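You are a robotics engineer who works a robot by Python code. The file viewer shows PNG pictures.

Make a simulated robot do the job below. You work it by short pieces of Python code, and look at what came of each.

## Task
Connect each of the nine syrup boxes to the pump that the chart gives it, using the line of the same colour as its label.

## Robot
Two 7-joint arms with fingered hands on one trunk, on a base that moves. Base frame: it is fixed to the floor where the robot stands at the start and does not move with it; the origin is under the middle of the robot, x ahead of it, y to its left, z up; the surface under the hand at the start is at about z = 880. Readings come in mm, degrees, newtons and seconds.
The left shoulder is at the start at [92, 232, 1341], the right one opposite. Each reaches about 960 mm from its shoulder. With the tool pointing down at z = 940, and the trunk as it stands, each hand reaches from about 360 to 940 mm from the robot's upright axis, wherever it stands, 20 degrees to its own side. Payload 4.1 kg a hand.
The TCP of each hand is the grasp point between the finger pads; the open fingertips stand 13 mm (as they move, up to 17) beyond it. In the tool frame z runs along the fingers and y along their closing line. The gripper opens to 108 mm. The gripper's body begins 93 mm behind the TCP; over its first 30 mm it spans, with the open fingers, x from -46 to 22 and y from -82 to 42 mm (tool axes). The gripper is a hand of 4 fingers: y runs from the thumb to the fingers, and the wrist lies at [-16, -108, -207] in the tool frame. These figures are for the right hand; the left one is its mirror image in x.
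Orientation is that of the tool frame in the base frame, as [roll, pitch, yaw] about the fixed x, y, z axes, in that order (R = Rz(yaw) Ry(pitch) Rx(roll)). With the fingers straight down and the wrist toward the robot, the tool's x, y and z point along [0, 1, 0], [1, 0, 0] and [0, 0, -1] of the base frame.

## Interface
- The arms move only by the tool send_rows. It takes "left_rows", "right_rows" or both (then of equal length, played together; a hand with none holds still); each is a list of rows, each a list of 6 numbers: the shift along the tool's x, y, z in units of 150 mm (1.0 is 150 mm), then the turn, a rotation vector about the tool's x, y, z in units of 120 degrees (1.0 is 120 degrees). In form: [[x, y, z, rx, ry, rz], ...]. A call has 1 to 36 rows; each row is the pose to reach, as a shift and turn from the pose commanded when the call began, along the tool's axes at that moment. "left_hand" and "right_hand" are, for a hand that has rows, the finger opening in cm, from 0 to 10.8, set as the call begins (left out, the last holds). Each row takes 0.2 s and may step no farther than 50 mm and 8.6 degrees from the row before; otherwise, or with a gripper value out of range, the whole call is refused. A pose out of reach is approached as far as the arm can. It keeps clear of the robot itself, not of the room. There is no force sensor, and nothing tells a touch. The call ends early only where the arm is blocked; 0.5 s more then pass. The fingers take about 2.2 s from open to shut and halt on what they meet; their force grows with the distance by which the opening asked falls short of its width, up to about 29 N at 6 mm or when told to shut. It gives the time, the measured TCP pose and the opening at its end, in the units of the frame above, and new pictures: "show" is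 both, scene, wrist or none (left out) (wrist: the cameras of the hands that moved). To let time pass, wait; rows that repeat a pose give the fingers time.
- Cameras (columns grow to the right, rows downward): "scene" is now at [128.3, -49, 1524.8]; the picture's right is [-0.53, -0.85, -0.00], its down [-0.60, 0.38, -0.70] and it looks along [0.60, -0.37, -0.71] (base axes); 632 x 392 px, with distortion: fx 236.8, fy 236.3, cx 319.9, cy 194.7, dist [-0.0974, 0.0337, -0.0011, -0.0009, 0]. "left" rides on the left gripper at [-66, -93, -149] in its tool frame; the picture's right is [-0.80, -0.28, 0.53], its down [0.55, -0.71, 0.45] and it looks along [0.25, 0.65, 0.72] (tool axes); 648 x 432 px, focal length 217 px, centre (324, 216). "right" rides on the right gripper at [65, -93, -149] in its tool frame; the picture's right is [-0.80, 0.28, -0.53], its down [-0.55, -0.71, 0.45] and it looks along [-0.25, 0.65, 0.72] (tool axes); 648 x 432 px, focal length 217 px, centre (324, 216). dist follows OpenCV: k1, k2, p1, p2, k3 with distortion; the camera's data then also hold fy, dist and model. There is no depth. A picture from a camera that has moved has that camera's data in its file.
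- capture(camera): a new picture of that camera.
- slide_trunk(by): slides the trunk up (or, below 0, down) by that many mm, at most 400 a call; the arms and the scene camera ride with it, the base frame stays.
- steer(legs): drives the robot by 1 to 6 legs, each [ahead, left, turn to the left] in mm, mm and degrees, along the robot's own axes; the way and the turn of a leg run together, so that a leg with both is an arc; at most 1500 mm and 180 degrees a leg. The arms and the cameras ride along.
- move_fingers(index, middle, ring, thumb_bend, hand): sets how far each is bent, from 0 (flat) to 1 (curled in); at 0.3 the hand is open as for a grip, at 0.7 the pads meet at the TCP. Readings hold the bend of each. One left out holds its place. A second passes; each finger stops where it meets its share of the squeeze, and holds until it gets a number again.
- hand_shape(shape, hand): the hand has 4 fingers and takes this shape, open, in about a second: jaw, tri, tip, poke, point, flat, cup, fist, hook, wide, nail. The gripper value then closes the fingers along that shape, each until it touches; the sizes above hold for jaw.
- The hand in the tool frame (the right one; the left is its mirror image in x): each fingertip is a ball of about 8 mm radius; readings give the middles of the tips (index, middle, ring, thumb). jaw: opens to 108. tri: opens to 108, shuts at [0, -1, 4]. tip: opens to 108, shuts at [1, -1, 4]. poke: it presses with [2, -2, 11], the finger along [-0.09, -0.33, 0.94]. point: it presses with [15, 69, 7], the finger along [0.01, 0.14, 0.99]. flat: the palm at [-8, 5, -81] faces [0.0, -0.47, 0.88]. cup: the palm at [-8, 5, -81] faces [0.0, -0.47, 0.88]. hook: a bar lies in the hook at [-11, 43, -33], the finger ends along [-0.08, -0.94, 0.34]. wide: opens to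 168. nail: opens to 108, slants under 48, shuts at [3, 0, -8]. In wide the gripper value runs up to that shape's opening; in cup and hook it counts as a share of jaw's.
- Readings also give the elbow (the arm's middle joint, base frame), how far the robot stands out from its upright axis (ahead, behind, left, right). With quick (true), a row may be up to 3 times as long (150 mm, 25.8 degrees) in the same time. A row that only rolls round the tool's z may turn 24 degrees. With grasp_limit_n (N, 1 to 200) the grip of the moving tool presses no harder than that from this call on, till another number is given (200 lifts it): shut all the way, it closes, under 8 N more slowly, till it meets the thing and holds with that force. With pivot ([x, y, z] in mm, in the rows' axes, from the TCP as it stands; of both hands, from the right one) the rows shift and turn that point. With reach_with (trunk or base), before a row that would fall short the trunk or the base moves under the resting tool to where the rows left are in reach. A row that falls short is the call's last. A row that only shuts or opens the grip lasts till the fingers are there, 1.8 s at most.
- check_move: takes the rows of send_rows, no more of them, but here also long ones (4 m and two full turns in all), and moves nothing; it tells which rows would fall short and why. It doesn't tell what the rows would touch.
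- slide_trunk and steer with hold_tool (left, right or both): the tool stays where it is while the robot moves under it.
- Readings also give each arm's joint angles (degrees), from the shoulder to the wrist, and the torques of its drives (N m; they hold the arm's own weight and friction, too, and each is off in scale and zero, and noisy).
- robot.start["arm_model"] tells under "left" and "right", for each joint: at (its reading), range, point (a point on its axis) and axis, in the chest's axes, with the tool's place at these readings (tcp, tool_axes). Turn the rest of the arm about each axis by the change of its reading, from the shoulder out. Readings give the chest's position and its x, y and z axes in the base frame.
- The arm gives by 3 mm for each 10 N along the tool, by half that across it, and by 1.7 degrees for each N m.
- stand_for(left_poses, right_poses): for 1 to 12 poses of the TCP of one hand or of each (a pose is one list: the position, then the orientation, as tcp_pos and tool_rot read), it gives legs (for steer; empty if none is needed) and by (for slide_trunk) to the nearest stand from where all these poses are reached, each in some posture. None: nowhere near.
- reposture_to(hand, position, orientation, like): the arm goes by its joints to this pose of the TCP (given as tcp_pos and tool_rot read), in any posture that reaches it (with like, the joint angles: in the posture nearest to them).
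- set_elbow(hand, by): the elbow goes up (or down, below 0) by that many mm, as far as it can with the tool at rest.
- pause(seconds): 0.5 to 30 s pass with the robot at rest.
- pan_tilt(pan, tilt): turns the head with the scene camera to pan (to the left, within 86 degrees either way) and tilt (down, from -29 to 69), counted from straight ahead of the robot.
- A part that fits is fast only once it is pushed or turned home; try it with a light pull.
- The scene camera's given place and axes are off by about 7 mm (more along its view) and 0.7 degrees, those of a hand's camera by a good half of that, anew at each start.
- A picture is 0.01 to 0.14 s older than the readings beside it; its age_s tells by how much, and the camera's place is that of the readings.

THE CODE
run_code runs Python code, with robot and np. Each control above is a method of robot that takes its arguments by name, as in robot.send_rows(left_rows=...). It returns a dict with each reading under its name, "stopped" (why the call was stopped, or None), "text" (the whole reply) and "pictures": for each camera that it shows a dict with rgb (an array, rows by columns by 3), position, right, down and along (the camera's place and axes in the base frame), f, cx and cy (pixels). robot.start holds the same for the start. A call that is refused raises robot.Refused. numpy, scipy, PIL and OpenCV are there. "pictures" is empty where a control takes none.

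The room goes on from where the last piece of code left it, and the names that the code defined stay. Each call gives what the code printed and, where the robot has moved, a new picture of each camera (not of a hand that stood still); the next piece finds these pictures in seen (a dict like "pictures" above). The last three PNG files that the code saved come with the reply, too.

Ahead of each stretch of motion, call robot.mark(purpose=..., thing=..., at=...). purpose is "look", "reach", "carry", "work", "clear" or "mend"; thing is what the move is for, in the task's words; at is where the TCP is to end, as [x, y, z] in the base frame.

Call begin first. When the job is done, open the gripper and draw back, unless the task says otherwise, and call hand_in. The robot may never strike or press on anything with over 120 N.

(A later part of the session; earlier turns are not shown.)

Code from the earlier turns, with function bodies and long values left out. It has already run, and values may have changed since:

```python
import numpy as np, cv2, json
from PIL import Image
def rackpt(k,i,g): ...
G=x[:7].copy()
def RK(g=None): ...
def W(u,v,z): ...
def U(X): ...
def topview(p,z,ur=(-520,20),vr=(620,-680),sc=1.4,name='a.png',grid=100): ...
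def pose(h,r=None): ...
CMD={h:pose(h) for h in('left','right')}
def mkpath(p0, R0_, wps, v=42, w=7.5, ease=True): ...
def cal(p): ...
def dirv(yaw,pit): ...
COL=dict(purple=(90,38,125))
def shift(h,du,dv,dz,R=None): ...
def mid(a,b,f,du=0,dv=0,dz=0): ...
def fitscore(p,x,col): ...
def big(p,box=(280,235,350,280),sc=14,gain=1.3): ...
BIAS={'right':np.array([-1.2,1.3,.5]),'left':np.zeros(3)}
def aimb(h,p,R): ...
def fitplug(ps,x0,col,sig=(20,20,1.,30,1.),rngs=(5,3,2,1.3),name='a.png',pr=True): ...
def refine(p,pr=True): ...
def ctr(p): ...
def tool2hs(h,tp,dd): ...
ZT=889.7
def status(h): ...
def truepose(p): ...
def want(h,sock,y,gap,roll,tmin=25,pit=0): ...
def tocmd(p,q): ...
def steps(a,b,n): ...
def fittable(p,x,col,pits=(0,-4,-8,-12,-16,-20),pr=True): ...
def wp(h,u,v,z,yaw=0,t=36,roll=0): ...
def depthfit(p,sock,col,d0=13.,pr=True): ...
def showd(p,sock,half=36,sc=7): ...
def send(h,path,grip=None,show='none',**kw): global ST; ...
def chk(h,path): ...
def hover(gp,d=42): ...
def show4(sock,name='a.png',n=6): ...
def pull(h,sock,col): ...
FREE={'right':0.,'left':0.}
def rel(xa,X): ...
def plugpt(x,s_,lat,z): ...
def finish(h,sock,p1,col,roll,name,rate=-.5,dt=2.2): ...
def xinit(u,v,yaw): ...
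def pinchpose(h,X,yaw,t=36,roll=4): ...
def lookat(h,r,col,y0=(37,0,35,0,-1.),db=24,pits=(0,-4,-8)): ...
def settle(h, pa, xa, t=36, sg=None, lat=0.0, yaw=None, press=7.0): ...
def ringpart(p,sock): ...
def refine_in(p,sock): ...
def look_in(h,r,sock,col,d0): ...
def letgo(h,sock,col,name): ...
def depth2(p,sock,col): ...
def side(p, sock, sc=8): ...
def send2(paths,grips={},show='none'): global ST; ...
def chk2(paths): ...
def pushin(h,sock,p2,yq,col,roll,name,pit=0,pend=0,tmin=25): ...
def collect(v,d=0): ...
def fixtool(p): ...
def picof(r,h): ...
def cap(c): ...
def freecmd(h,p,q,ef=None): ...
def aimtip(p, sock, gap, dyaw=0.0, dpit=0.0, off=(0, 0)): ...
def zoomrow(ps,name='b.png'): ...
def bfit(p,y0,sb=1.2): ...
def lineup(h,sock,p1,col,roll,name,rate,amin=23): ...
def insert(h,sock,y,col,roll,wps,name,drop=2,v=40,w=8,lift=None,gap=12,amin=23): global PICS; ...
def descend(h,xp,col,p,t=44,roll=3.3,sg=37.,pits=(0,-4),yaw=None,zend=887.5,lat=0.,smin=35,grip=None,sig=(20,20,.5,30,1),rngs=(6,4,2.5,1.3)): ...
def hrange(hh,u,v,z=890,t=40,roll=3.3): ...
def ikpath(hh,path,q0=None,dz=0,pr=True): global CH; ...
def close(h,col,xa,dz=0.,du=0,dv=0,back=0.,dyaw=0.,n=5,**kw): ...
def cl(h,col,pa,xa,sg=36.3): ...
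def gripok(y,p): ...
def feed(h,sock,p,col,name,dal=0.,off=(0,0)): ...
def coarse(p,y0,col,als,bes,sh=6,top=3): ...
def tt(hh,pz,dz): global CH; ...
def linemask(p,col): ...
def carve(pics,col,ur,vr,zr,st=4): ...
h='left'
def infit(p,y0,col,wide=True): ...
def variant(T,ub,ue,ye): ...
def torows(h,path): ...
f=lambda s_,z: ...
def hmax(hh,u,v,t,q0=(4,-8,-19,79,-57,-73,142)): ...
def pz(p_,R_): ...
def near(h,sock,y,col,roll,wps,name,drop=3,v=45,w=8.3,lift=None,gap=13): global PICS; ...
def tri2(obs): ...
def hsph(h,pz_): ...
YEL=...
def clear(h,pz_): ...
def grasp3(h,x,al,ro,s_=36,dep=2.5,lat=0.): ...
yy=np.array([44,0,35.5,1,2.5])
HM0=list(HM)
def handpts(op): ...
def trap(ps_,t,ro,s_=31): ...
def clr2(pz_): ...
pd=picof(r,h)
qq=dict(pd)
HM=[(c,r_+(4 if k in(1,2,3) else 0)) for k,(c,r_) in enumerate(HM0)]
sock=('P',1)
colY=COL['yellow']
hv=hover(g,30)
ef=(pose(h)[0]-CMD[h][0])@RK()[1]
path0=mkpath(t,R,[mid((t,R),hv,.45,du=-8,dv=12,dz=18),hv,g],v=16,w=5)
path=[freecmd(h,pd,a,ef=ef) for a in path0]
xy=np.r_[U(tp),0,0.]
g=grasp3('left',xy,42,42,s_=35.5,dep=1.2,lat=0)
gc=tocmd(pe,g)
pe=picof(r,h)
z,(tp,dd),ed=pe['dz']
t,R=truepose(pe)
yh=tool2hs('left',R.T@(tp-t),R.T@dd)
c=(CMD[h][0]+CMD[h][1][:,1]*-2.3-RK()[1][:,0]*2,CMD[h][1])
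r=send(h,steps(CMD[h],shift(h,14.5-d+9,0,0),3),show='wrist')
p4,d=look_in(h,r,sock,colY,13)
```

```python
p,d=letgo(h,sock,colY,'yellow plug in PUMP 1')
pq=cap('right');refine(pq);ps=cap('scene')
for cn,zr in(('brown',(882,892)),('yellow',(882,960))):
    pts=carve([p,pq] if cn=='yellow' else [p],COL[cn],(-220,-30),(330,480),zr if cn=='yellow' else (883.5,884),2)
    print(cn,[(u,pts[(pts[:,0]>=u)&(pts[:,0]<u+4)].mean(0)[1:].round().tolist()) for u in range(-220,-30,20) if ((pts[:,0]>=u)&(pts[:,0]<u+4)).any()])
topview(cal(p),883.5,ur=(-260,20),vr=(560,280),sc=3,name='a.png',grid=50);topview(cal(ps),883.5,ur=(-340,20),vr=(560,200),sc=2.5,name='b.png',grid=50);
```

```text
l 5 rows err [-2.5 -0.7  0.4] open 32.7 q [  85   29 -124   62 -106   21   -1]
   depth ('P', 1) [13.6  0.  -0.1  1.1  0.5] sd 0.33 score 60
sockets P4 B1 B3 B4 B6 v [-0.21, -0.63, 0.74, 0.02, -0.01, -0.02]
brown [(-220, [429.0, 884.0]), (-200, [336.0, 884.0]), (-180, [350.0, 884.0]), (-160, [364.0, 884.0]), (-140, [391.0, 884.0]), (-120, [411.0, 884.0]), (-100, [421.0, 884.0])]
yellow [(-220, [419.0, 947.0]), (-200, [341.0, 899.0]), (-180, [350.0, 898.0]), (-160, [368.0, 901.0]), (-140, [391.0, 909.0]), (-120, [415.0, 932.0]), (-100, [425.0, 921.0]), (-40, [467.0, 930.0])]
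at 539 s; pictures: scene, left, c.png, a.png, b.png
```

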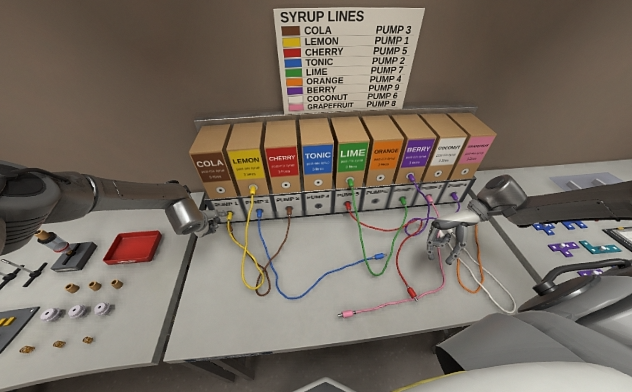

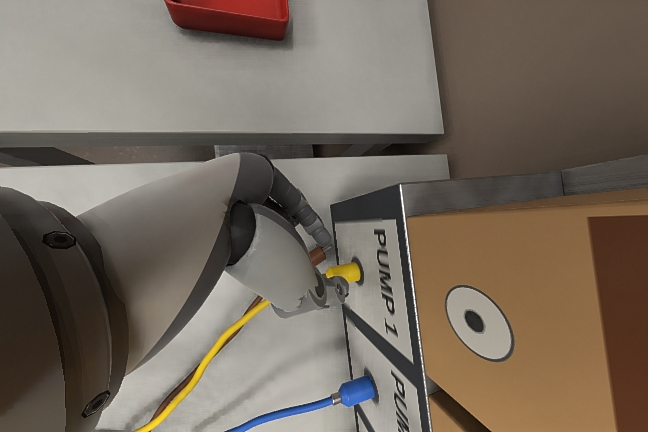

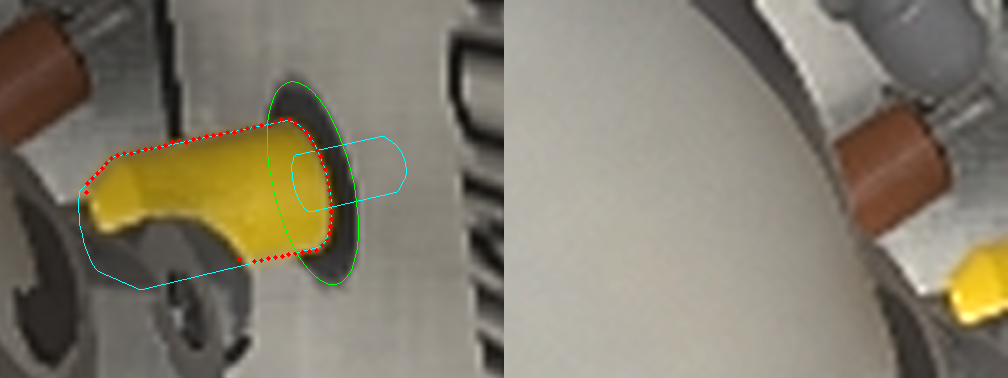

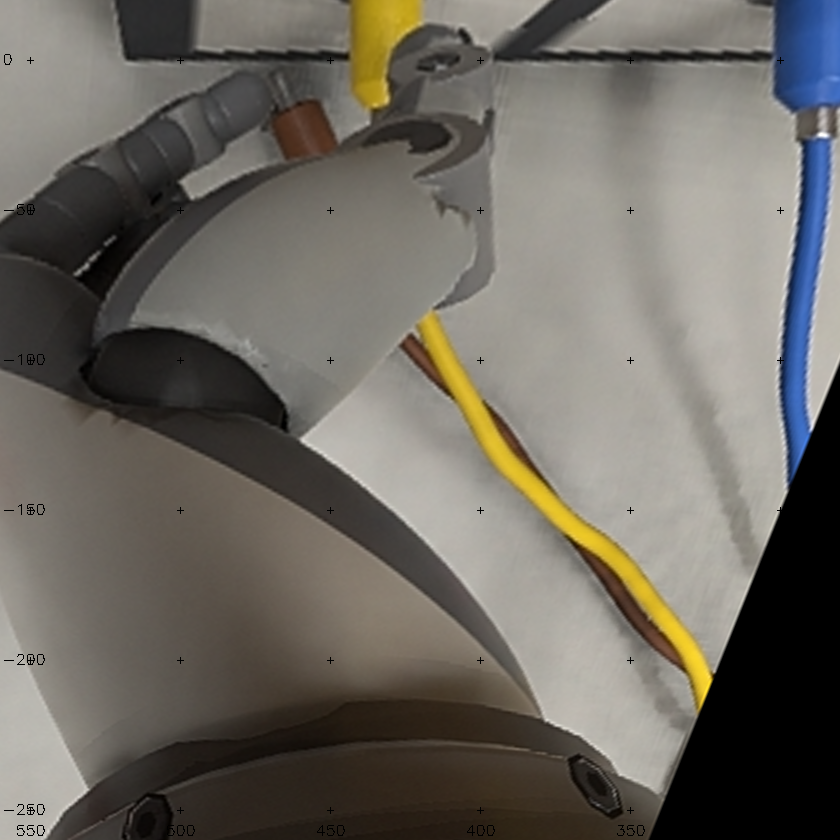

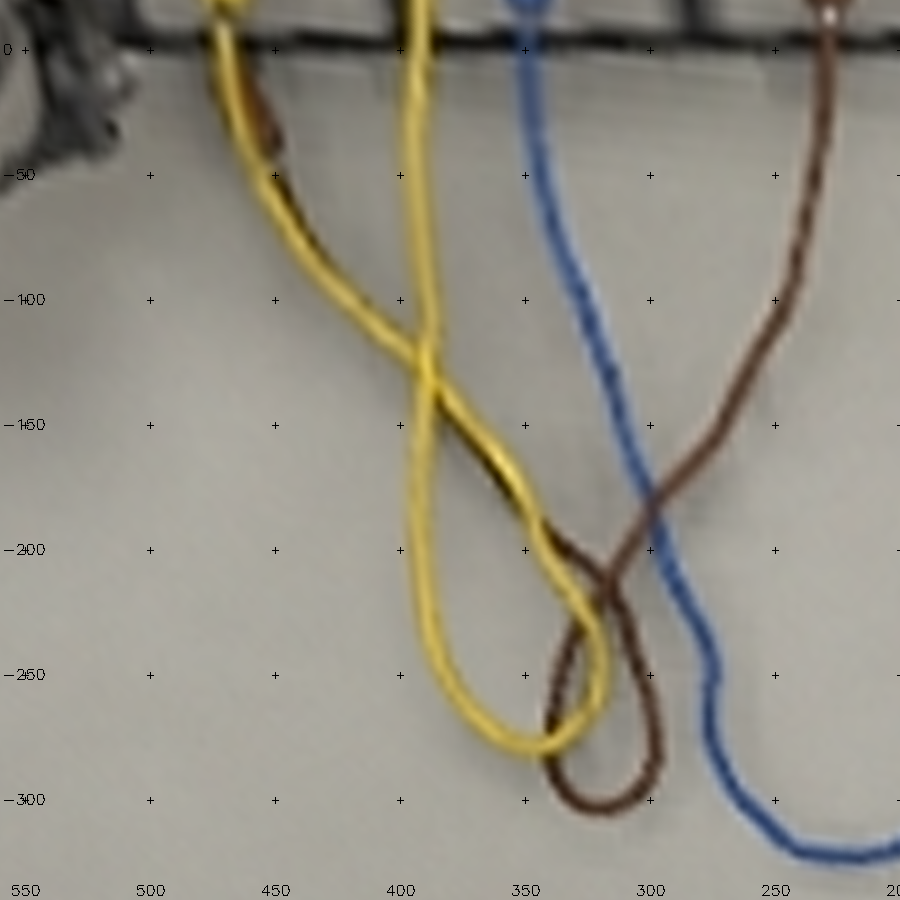

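```python
TR=47
wps=[wp(h,-75,490,975,-8,43,38),wp(h,-140,480,945,-35,45,15),wp(h,-146,433,903,-46,TR,3.3)]
path=mkpath(*CMD[h],[aimb(h,*a) for a in wps],v=30,w=7)
rk=[wp(h,-109,397,896,-46,TR,3.3),wp(h,-108,396,888.5,-46,TR,3.3)]
sw=[wp(h,-165,438,888.5,-35,TR,3.3),wp(h,-235,448,888.5,-18,TR,3.3),wp(h,-300,425,888.5,-5,TR,3.3)]
pk=pinchpose(h,W(-320,510,888),100,43,3.3)
full=path+rk+sw+[wp(h,-310,430,950,20,43,3.3),wp(h,-320,470,950,60,43,3.3),pk,wp(h,-280,490,960,75,42,20),wp(h,-215,480,1020,38,42,45),wp(h,-130,462,1055,10,40,72),want('left',('B',1),yy,-22,82)]
print([clear(h,a)['yel'][0] for a in path],clear(h,rk[1]))
chk(h,full);o=ikpath(h,mkpath(*CMD[h],full,v=40,w=8))
```

```text
[25, 41, 51, 50, 51, 51, 51, 50, 46, 35, 26, 24] {'table': (-2, 5), 'rack': (82, 6), 'yel': (0, 2)}
24 left hand would fall short: row 15, 16, 17, 18, 19, 20, 21, 22, 23, 24 (row 15: the arm would meet the robot's body; short by 43.0 mm and 7.0 degrees; another posture of the arm reaches the last pose; with reach_with the robot looks for a place from which the rows are in reach)
max err 468 bad rows [8, 9, 10, 11, 12, 13, 14, 15, 16, 17, 18, 19, 20, 21, 22, 23, 24, 25, 26, 27, 28, 29, 30, 31, 32, 33] min margin 2 last [54, 39, -65, 59, -70, 34, -60]
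at 539 s; pictures: scene
```

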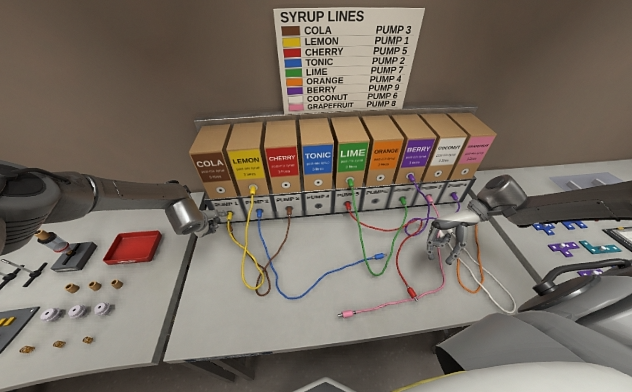

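```python
IX=np.array([0,39,4.5])
def rakep(u,v,z,hd,inc=24):
    d=dirv(hd,0);zt=d*np.cos(np.radians(inc))-np.array([0,0,1.])*np.sin(np.radians(inc));yt=-d*np.sin(np.radians(inc))-np.array([0,0,1.])*np.cos(np.radians(inc))
    R=np.stack([np.cross(yt,zt),yt,zt],1);return W(u,v,z)-R@IX,R
def clr3(pz_):
    global HM
    H0=HM;HM=handpts(39);c=clear('left',pz_);HM=H0;return c
YEL[5:9]=[(-80,440,932,3),(-100,428,925,3),(-125,408,917,3),(-145,388,907,3)]
for hd,inc in[(-46,24),(-46,32)]:
    wps=[wp(h,-80,500,985,0,43,48),rakep(-150,465,935,hd,inc),rakep(-143,430,900,hd,inc)]
    path=mkpath(*CMD[h],[aimb(h,*a) for a in wps],v=30,w=7)
    rk=[rakep(-108,396,896,hd,inc),rakep(-107,395,888.5,hd,inc)]
    sw=[rakep(-165,438,888.5,hd+8,inc),rakep(-235,448,888.5,hd+18,inc+5),rakep(-295,430,888.5,hd+28,inc+10)]
    full=path+rk+sw+[wp(h,-290,450,1000,20,38,60),wp(h,-330,470,980,65,42,25),hover(pk,50),pk,wp(h,-280,490,960,75,42,20),wp(h,-215,480,1020,38,42,45),wp(h,-130,462,1055,10,40,72),want('left',('B',1),yy,-22,82)]
    print([clr3(a)['yel'][0] for a in path],clr3(rk[1]),[clr3(a) for a in sw]);chk(h,full);o=ikpath(h,mkpath(*CMD[h],full,v=40,w=8))
```

```text
[36, 53, 73, 74, 68, 64, 57, 40, 27, 24] {'table': (0, 5), 'rack': (78, 0), 'yel': (7, 12)} [{'table': (0, 5), 'rack': (133, 0), 'yel': (37, 0)}, {'table': (0, 5), 'rack': (195, 0), 'yel': (54, 0)}, {'table': (0, 5), 'rack': (247, 0), 'yel': (49, 0)}]
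23 every row is in reach
max err 0 bad rows [] min margin 14 last [54, 39, -65, 59, -70, 34, -60]
[36, 52, 72, 75, 69, 64, 57, 39, 27, 24] {'table': (0, 5), 'rack': (71, 0), 'yel': (5, 12)} [{'table': (0, 5), 'rack': (125, 0), 'yel': (29, 0)}, {'table': (0, 5), 'rack': (187, 0), 'yel': (51, 1)}, {'table': (0, 5), 'rack': (238, 0), 'yel': (44, 0)}]
23 every row is in reach
max err 0 bad rows [] min margin 14 last [54, 39, -65, 59, -70, 34, -60]
at 539 s; pictures: scene
```

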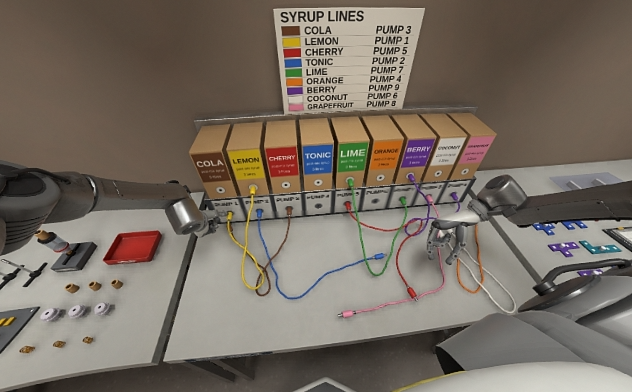

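```python
IX=np.array([0,48,4.]);hd,inc=-46,40;BIAS['left']=np.array([-1.5,-2,-.5])
wps=[wp(h,-80,505,990,0,43,48),rakep(-155,470,935,hd,inc),rakep(-140,427,900,hd,inc)]
path=mkpath(*CMD[h],[aimb(h,*a) for a in wps],v=28,w=7)
def clr3(pz_):
    global HM
    H0=HM;HM=handpts(48);c=clear('left',pz_);HM=H0;return c
print([min(v[0] for v in clr3(a).values()) for a in path],clr3(rakep(-107,395,888.5,hd,inc)))
rk=[rakep(-108,396,896,hd,inc),rakep(-107,395,888.5,hd,inc)];sw=[rakep(-165,438,888.5,hd+8,inc+3),rakep(-235,448,888.5,hd+18,inc+8),rakep(-295,430,888.5,hd+28,inc+10)]
if chk(h,path+rk+sw):
    robot.mark(purpose='mend',thing='brown line, to sweep it out from under the yellow line',at=list(map(float,rk[1][0])))
    r=send(h,path[:2],show='none');r=send(h,path[2:],grip=8.0,show='wrist');pe=picof(r,h);print(pe['tips'].tolist());pq=cap('right');refine(pq)
    qq=dict(pe);refine_in(qq,('P',2));print(qq.get('v'))
    t,R=truepose(pe);print([U(t+R@np.array(a)) for a in pe['tips']])
    Image.fromarray(pe['rgb']).resize((1296,864),Image.BICUBIC).save('a.png');Image.fromarray(pq['rgb'][30:140,290:410]).resize((1200,1100),Image.BICUBIC).save('b.png')
```

```text
[29, 42, 60, 64, 60, 56, 51, 45, 29, 17, 12] {'table': (0, 5), 'rack': (51, 18), 'yel': (2, 7)}
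16 every row is in reach
l 2 rows err [-1.4 -4.4  0.4] open 32.7 q [  84   35 -121   68 -109   21    0]
l 9 rows err [-2.3 -4.4 -1.6] open 82.4 q [  78   33 -115   67  -70   34  -21]
[[-0.6, 47.1, 4.6], [9.9, -3.6, -51.0], [27.0, -8.0, -60.1], [4.9, -48.0, 2.8]]
sockets P4 B1 B3 B4 B6 v [-0.09, -0.53, 0.72, 0.02, 0.01, 0.02]
[ 0.8  1.  -1.1 -0.1  0.1  0. ]
[array([-140.7,  425.2,  899.2]), array([-155.5,  425.1,  973.7]), array([-170.7,  416.3,  982.9]), array([-103.6,  378.2,  973.3])]
at 542 s; pictures: scene, left, a.png, b.png
```

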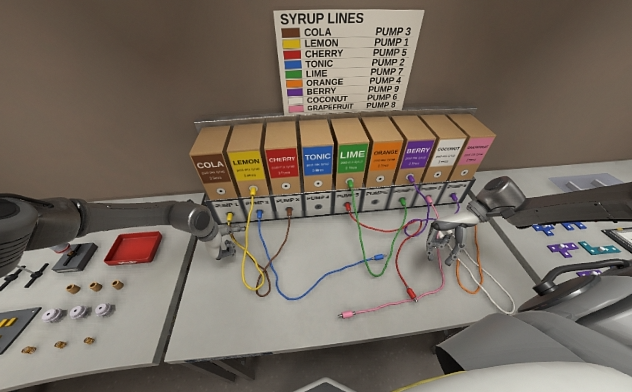

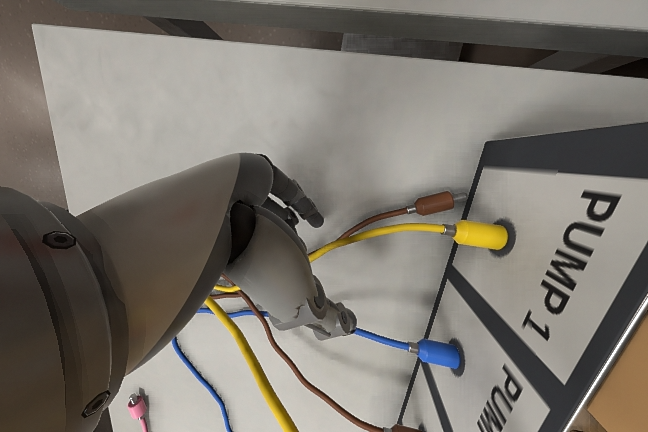

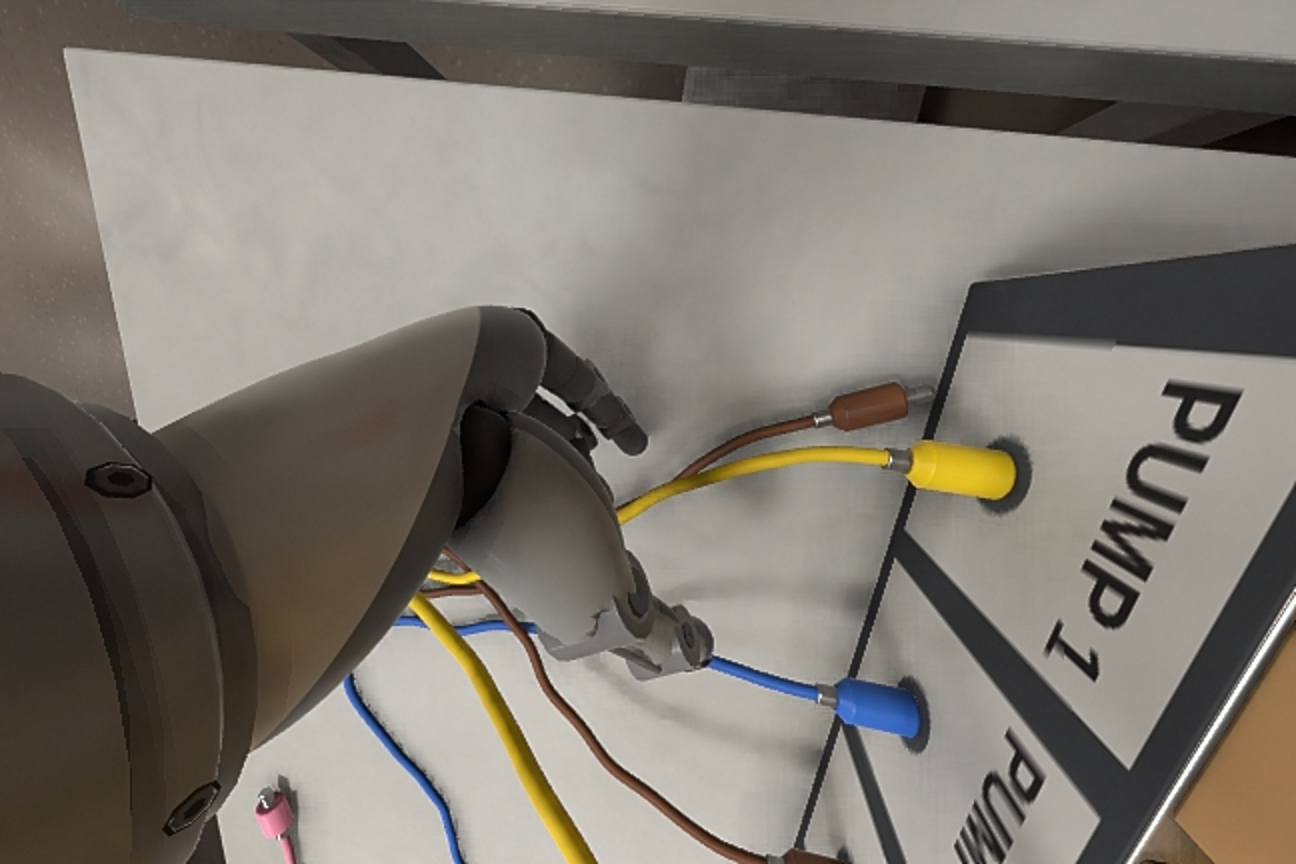

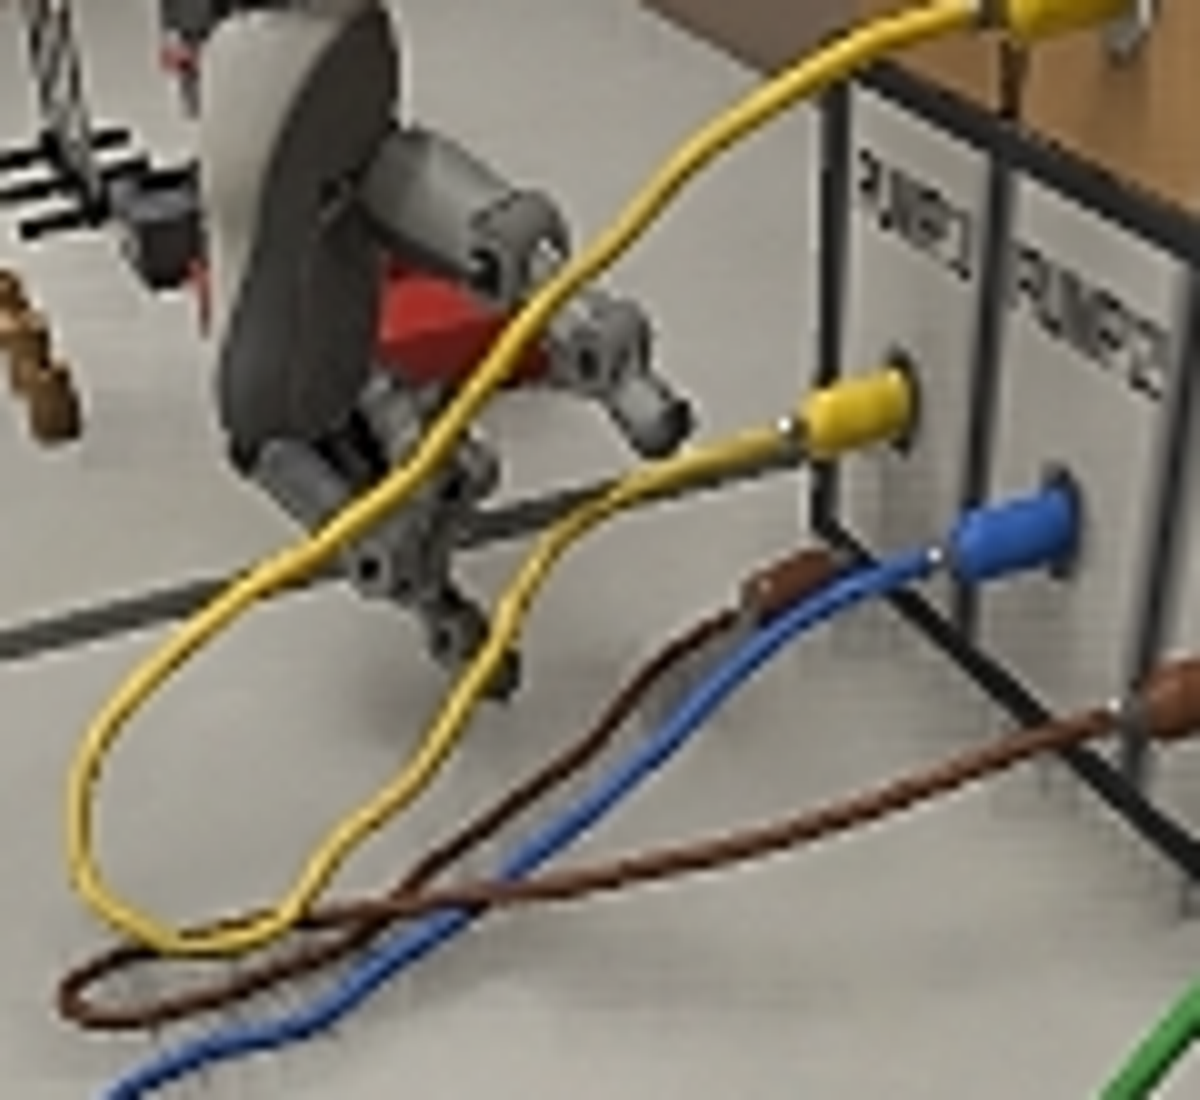

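```python
pe['v']=qq['v']
pts=carve([pe],COL['brown'],(-130,-60),(380,480),(883.5,884),1.5);print([(u,pts[(pts[:,0]>=u)&(pts[:,0]<u+3)].mean(0)[1].round()) for u in range(-130,-60,10) if ((pts[:,0]>=u)&(pts[:,0]<u+3)).any()])
ef=(pose(h)[0]-CMD[h][0])@RK()[1];IX=np.array([-.6,47.1,4.6]);F=lambda a:freecmd(h,pe,a,ef=ef)
path=[F(rakep(-130,419,898,hd,inc)),F(rakep(-115,407,897,hd,inc)),F(rakep(-104,398,896,hd,inc)),F(rakep(-102,396,891,hd,inc)),F(rakep(-102,396,888,hd,inc))]
r=send(h,path,show='wrist');pf=picof(r,h);pf['v']=pe['v'];status(h);pq=cap('right')
t,R=truepose(pf);print([U(t+R@np.array(a)) for a in pf['tips']])
Image.fromarray(np.hstack([big(pf,(260,160,400,300),6,1.3),np.array(Image.fromarray(pq['rgb'][55:125,320:390]).resize((840,840),Image.BICUBIC))])).save('a.png')
```

```text
[(-130, np.float64(390.0)), (-120, np.float64(394.0)), (-110, np.float64(410.0)), (-100, np.float64(417.0)), (-90, np.float64(427.0)), (-80, np.float64(428.0)), (-70, np.float64(434.0))]
l 5 rows err [-2.8 -1.   0. ] open 82.3 q [  76   26 -112   55  -66   38  -26]
pinch [-81.6 376.9 925.9] [[-0.6, 47.1, 4.6], [8.6, -4.8, -51.4], [27.0, -8.0, -60.1], [4.9, -48.0, 2.8]] [35.96, 7.17, 6.75, -1.73, 1.0, -0.39, -0.28] t 544.1
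[array([-101.1,  398.4,  890.7]), array([-114.5,  398.8,  966.4]), array([-130.9,  389.3,  974.4]), array([-63.4, 351.9, 964.8])]
at 544 s; pictures: scene, left, a.png
```

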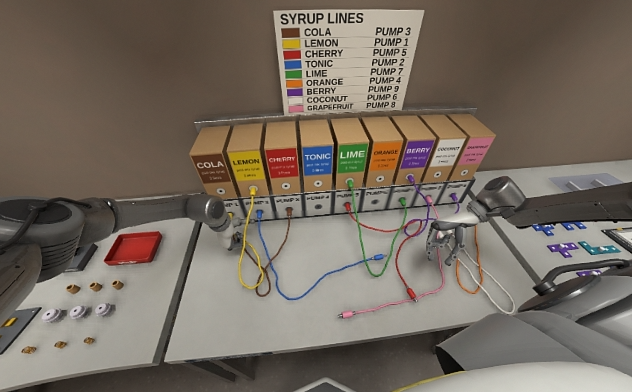

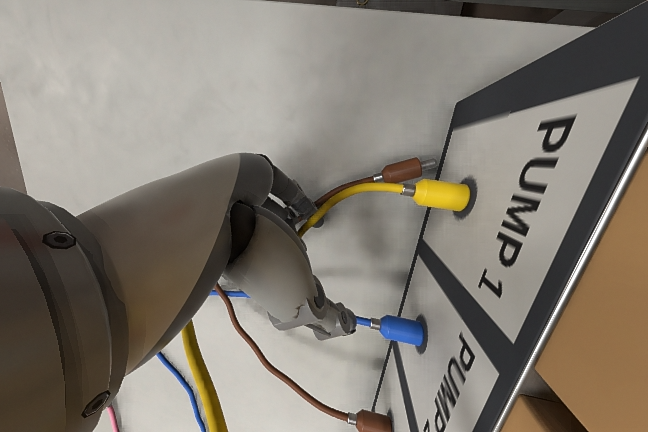

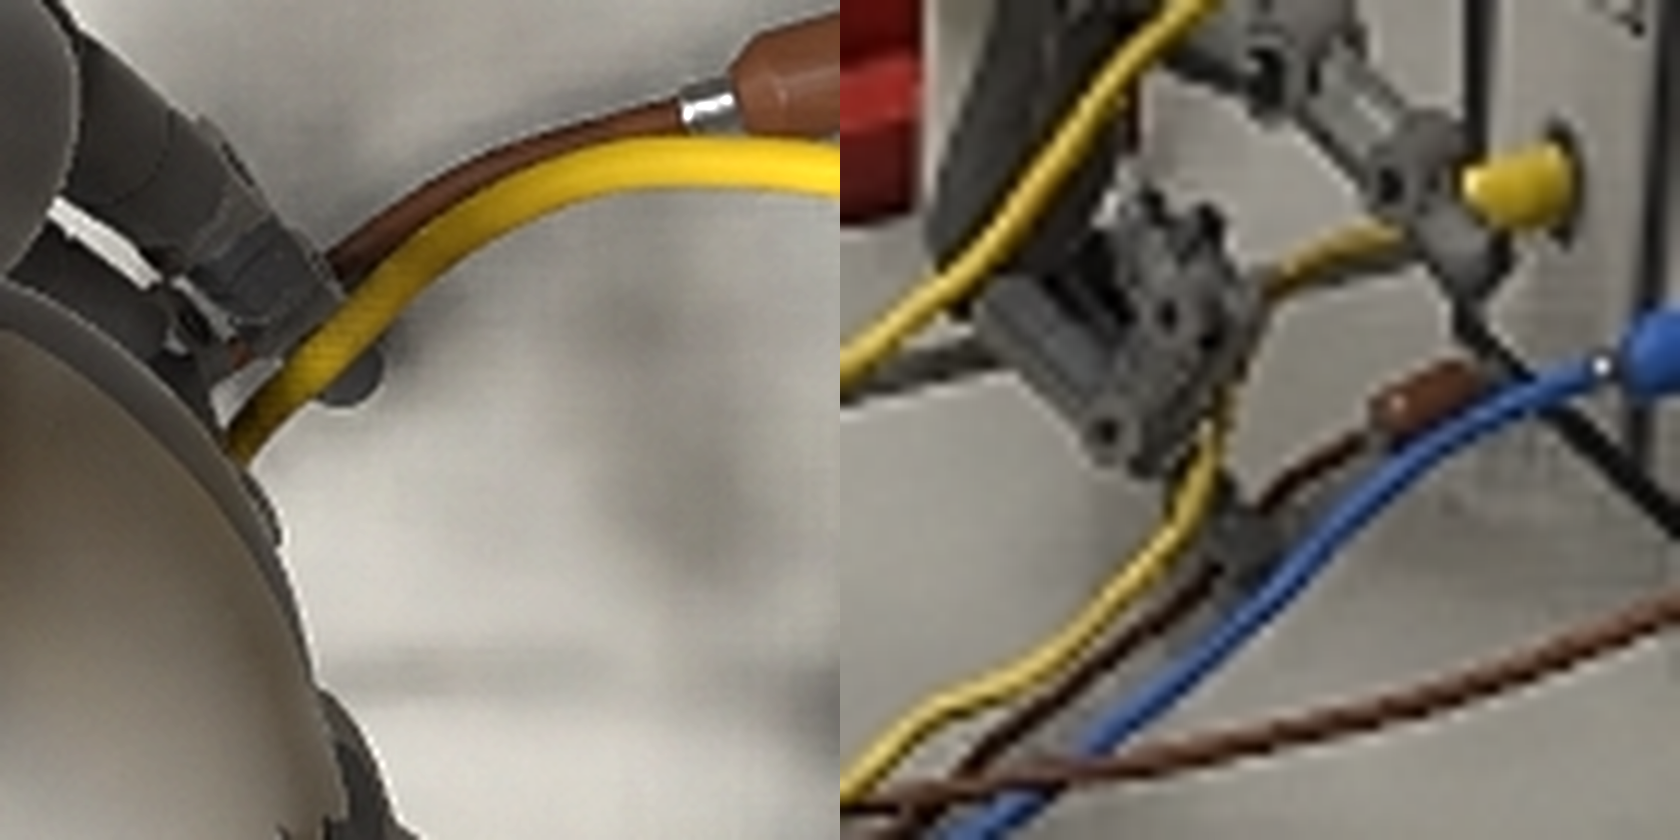

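```python
F=lambda a:freecmd(h,pf,a,ef=np.array([-1,-2.5,-.5]))
path=mkpath(*CMD[h],[F(rakep(-135,425,888,hd+3,inc+3)),F(rakep(-185,445,888,hd+10,inc+7))],v=16,w=5)
robot.mark(purpose='mend',thing='brown line, swept out from under the yellow line',at=list(map(float,path[-1][0])))
r=send(h,path,show='wrist');pf2=picof(r,h);pf2['v']=pe['v'];status(h);pq=cap('right')
t,R=truepose(pf2);print([U(t+R@np.array(a)) for a in pf2['tips']])
topview(cal(pf2),886,ur=(-340,20),vr=(600,240),sc=2.5,name='a.png',grid=50);Image.fromarray(pq['rgb'][30:140,290:410]).resize((1200,1100),Image.BICUBIC).save('b.png')
```

```text
l 8 rows err [-2.2 -1.   2.6] open 81.9 q [  82   33 -122   72  -74   35   -2]
pinch [-159.6  426.3  922.2] [[-0.6, 47.1, 4.6], [8.6, -4.8, -51.4], [27.0, -8.0, -60.1], [4.9, -48.0, 2.8]] [28.72, 5.75, 4.76, -0.67, 0.7, 0.76, -0.23] t 546.2
[array([-185.6,  447.6,  888.3]), array([-191.4,  439.7,  964.5]), array([-205.1,  426.8,  973. ]), array([-133.6,  402.7,  954.2])]
at 546 s; pictures: scene, left, a.png, b.png
```

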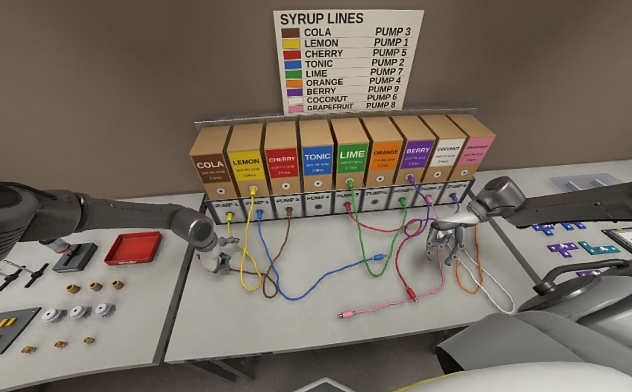

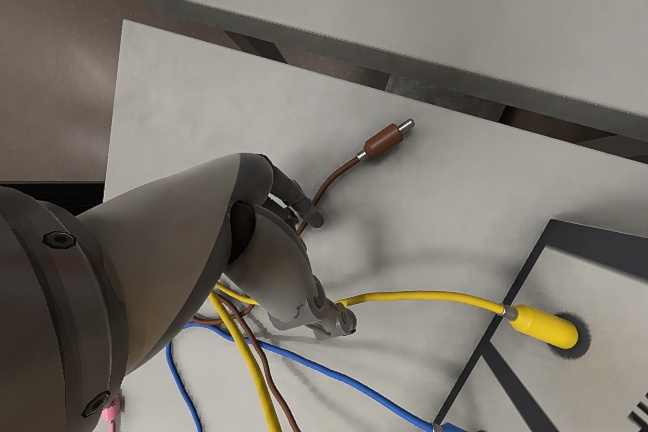

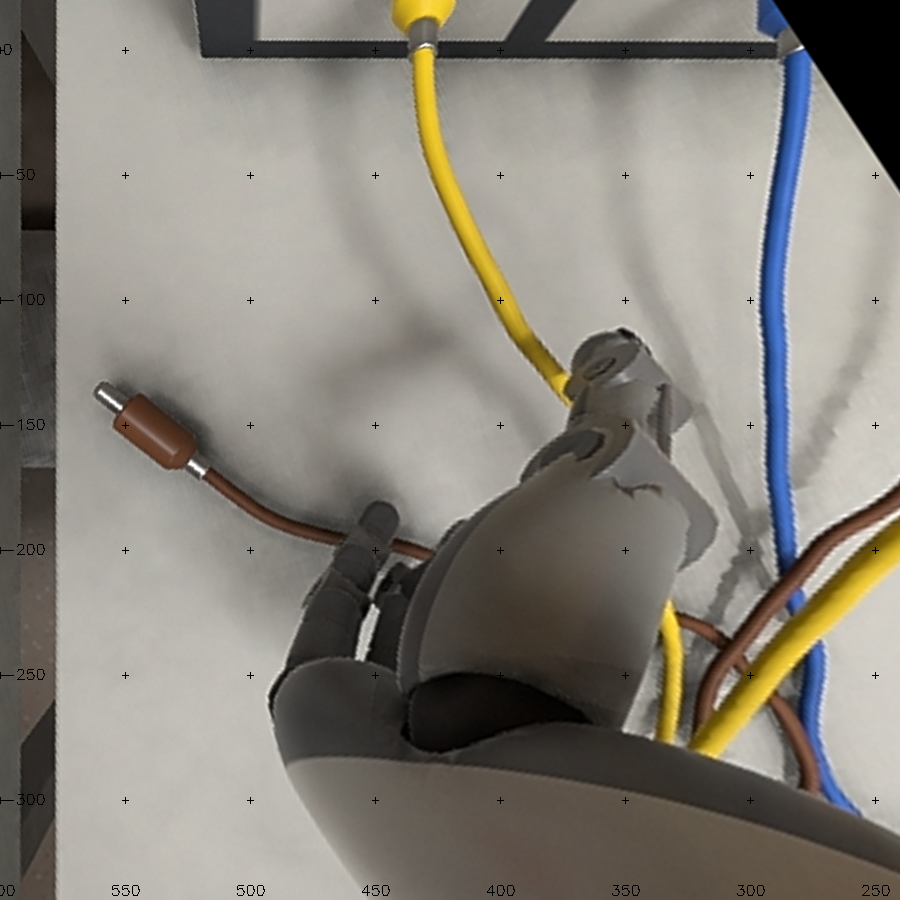

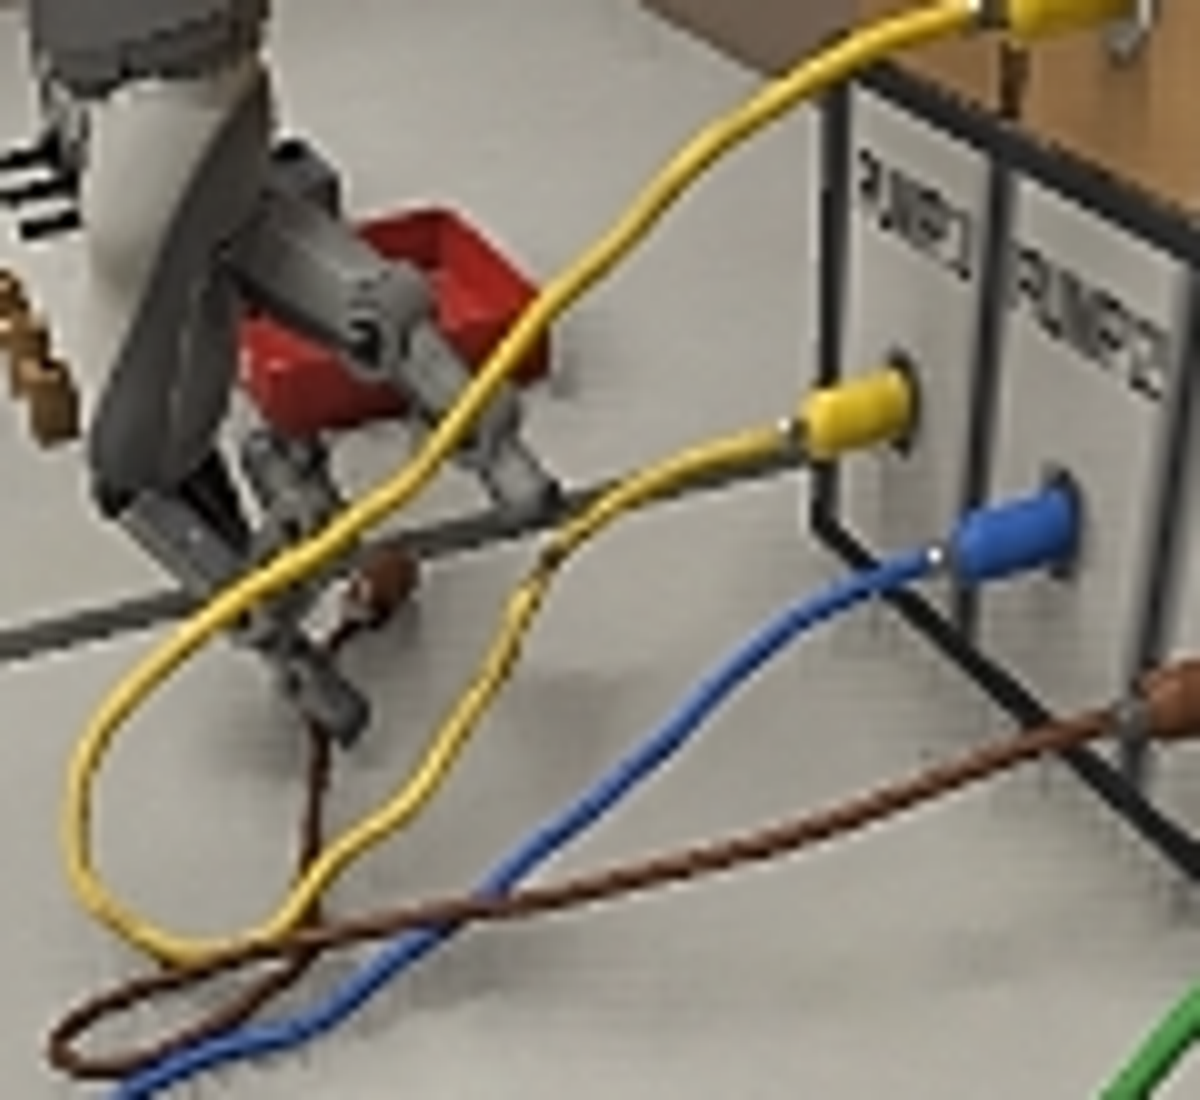

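```python
F=lambda a:freecmd(h,pf2,a,ef=np.array([-1,-2.5,-.5]))
path=mkpath(*CMD[h],[F(rakep(-240,438,888,hd+18,inc+9)),F(rakep(-282,420,888,hd+26,inc+10))],v=16,w=5)
path+=[F(rakep(-278,420,895,hd+26,inc+10)),F(rakep(-276,426,912,hd+28,inc+10))]
r=send(h,path,show='wrist');pf3=picof(r,h);pf3['v']=pe['v'];ps=cap('scene')
topview(cal(pf3),ZT,ur=(-400,-40),vr=(600,240),sc=2.5,name='a.png',grid=50);topview(cal(ps),ZT,ur=(-470,30),vr=(620,-200),sc=1.5,name='b.png',grid=50);
```

```text
l 10 rows err [-3.4 -2.9  0.5] open 83.4 q [  88   34 -124   92  -91   36   42]
at 549 s; pictures: scene, left, a.png, b.png
```

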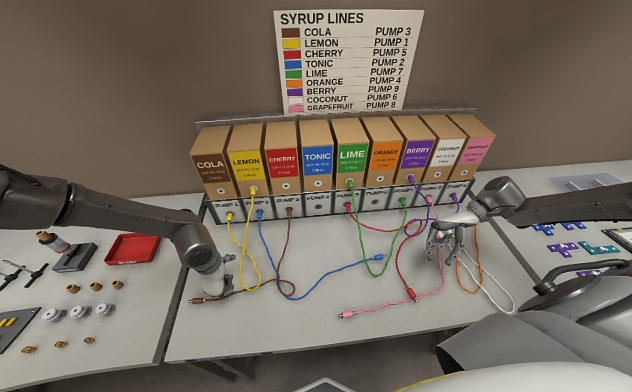

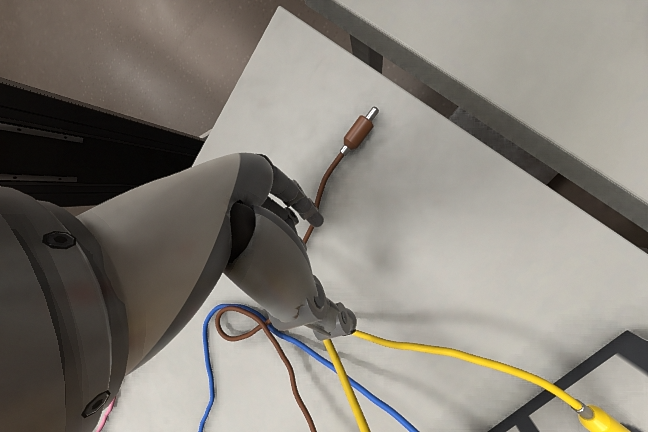

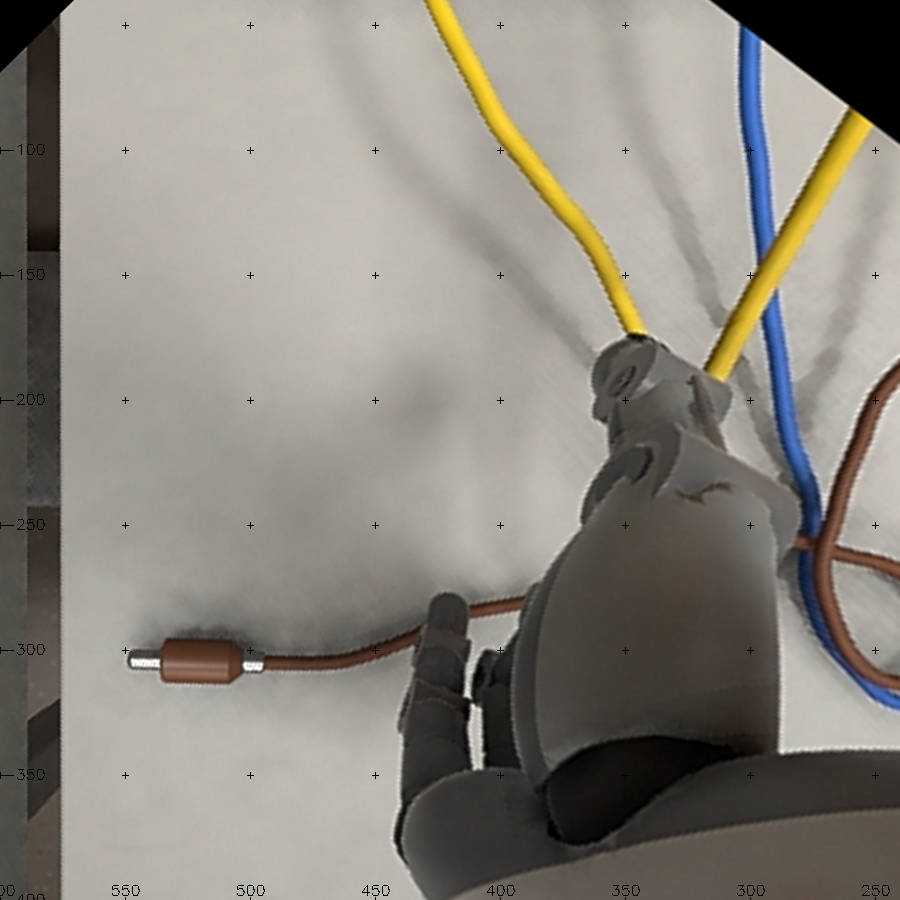

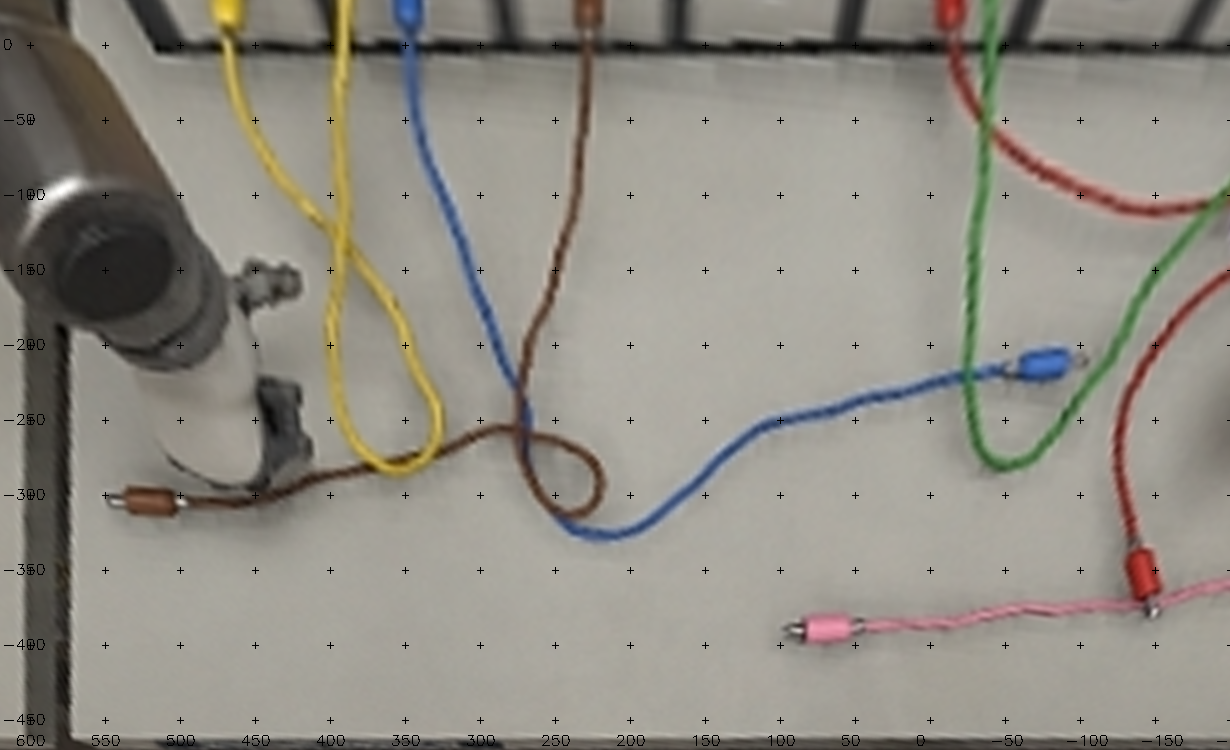

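```python
col=COL['brown'];xb=fitplug([pf3],xinit(-304,549,89),col,name=None);xb=fittable(pf3,xb,col,pits=(0,-4));print(xb)
gpL=pinchpose('left',plugpt(xb,36,0,888),xb[3],45,3.3);hvL=hover(gpL,50)
wps=[wp(h,-280,440,985,15,38,65),wp(h,-320,465,965,60,43,25),hvL]
pL=mkpath(*CMD[h],wps,v=40,w=8)
yy=np.array([43,0,36,1,2.]);car=[wp(h,-290,500,950,72,44,20),wp(h,-215,485,1020,38,43,48),wp(h,-125,460,1058,10,42,78),want('left',('B',1),yy,13,88),want('left',('B',1),yy,-22,88)]
print([min(v[0] for v in clear(h,a).values()) for a in pL])
if chk(h,pL+[gpL]+car):
    robot.mark(purpose='reach',thing='brown line plug',at=list(map(float,gpL[0])))
    r=send(h,pL,grip=2.9,show='wrist');ph=picof(r,h);refine(ph)
    x=fitplug([ph],xb,col,sig=(20,20,.5,30,1),rngs=(6,4,2.5,1.3),name='a.png');print(fitscore(ph,x,col))
```

```text
plug [-303.7  549.   889.    88.6    0. ] med 0.05 n 96
[(0, 90), (-4, 88)]
[-303.5  548.9  889.7   88.6   -0. ]
[35, 43, 54, 65, 72, 73, 75, 75, 74, 73, 72, 70, 69, 67, 64, 58, 51, 42, 36, 29]
26 every row is in reach
l 20 rows err [-3.1 -2.1 -0.8] open 26.8 q [  69   14 -106   55  -93  104   59]
sockets  v 0
plug [-305.9  549.9  889.6   88.5   -0.1] med 0.07 n 94
84.96698199810473
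at 553 s; pictures: scene, left, a.png
```

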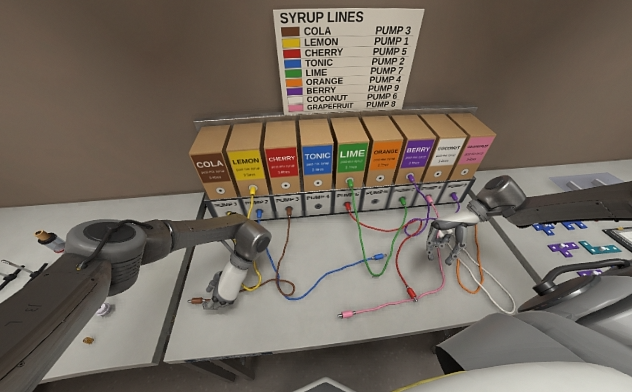

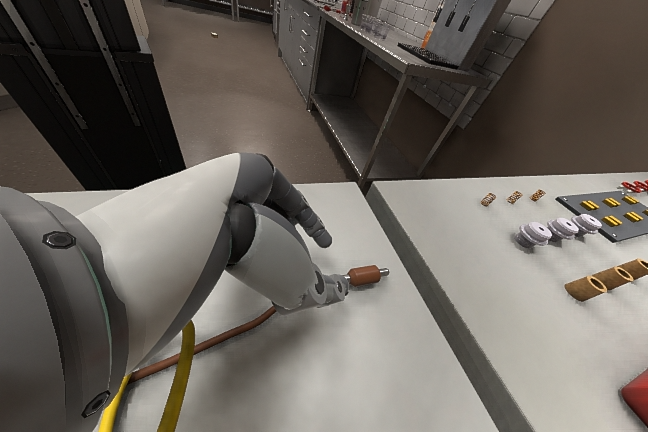

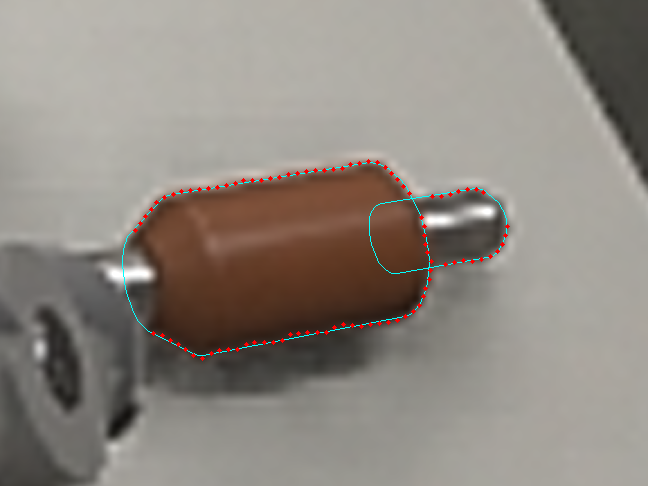

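```python
BIAS['left']=np.array([-2.5,-2.,-.7])
pa,xa=descend(h,x,col,ph,t=45,sg=36.5,zend=886)
if pa is not None and abs(pa['yy'][3])<5.5 and abs(pa['yy'][2]-37)<5 and abs(pa['yy'][4])<3:
    Rb,y=cl(h,col,pa,xa,sg=35.8);print(gripok(y,Rb),Rb['score']);print(infit(dict(Rb),y,col))
```

```text
sockets  v 0
plug [-305.9  549.9  889.5   88.5   -0.1] med 0.08 n 94
[(0, 85), (-4, 81)]
plug [-305.8  549.8  889.7   88.5   -0. ] score 85
l 5 rows err [-3.  -1.7  4.1] open 27.8 q [  66   15 -108   48  -96  101   53]
pinch [-309.1  511.9  889.4] [[-0.4, 21.1, 4.7], [8.6, -4.8, -51.4], [26.9, -7.4, -59.2], [0.5, -22.7, 3.5]] [22.42, 2.6, 4.88, 1.2, 0.86, -2.17, -0.73] t 554.6
[(0, 84), (-4, 57)]
plug [-305.3  548.7  889.6   88.4    0.1] in hand [45.6 -0.3 34.4 -3.8  0.4]
l 5 rows err [-4.9 -1.3  5.2] open 11.5 q [  66   14 -108   47  -95  101   52]
pinch [-309.4  510.3  889.3] [[-1.3, 16.7, 4.1], [8.7, -3.3, -53.8], [26.9, -8.5, -61.4], [-0.9, -10.4, 3.1]] [26.44, 1.67, 5.57, 1.93, 0.09, -3.64, -0.75] t 556.1
in hand [45.7  1.8 35.4  5.5 -0.1] [(75, 45.7)] hrel -0.4
True 75.23343767269306
[45.9  2.3 34.3  4.3  1.7]
at 556 s; pictures: scene, left, a.png, b.png
```

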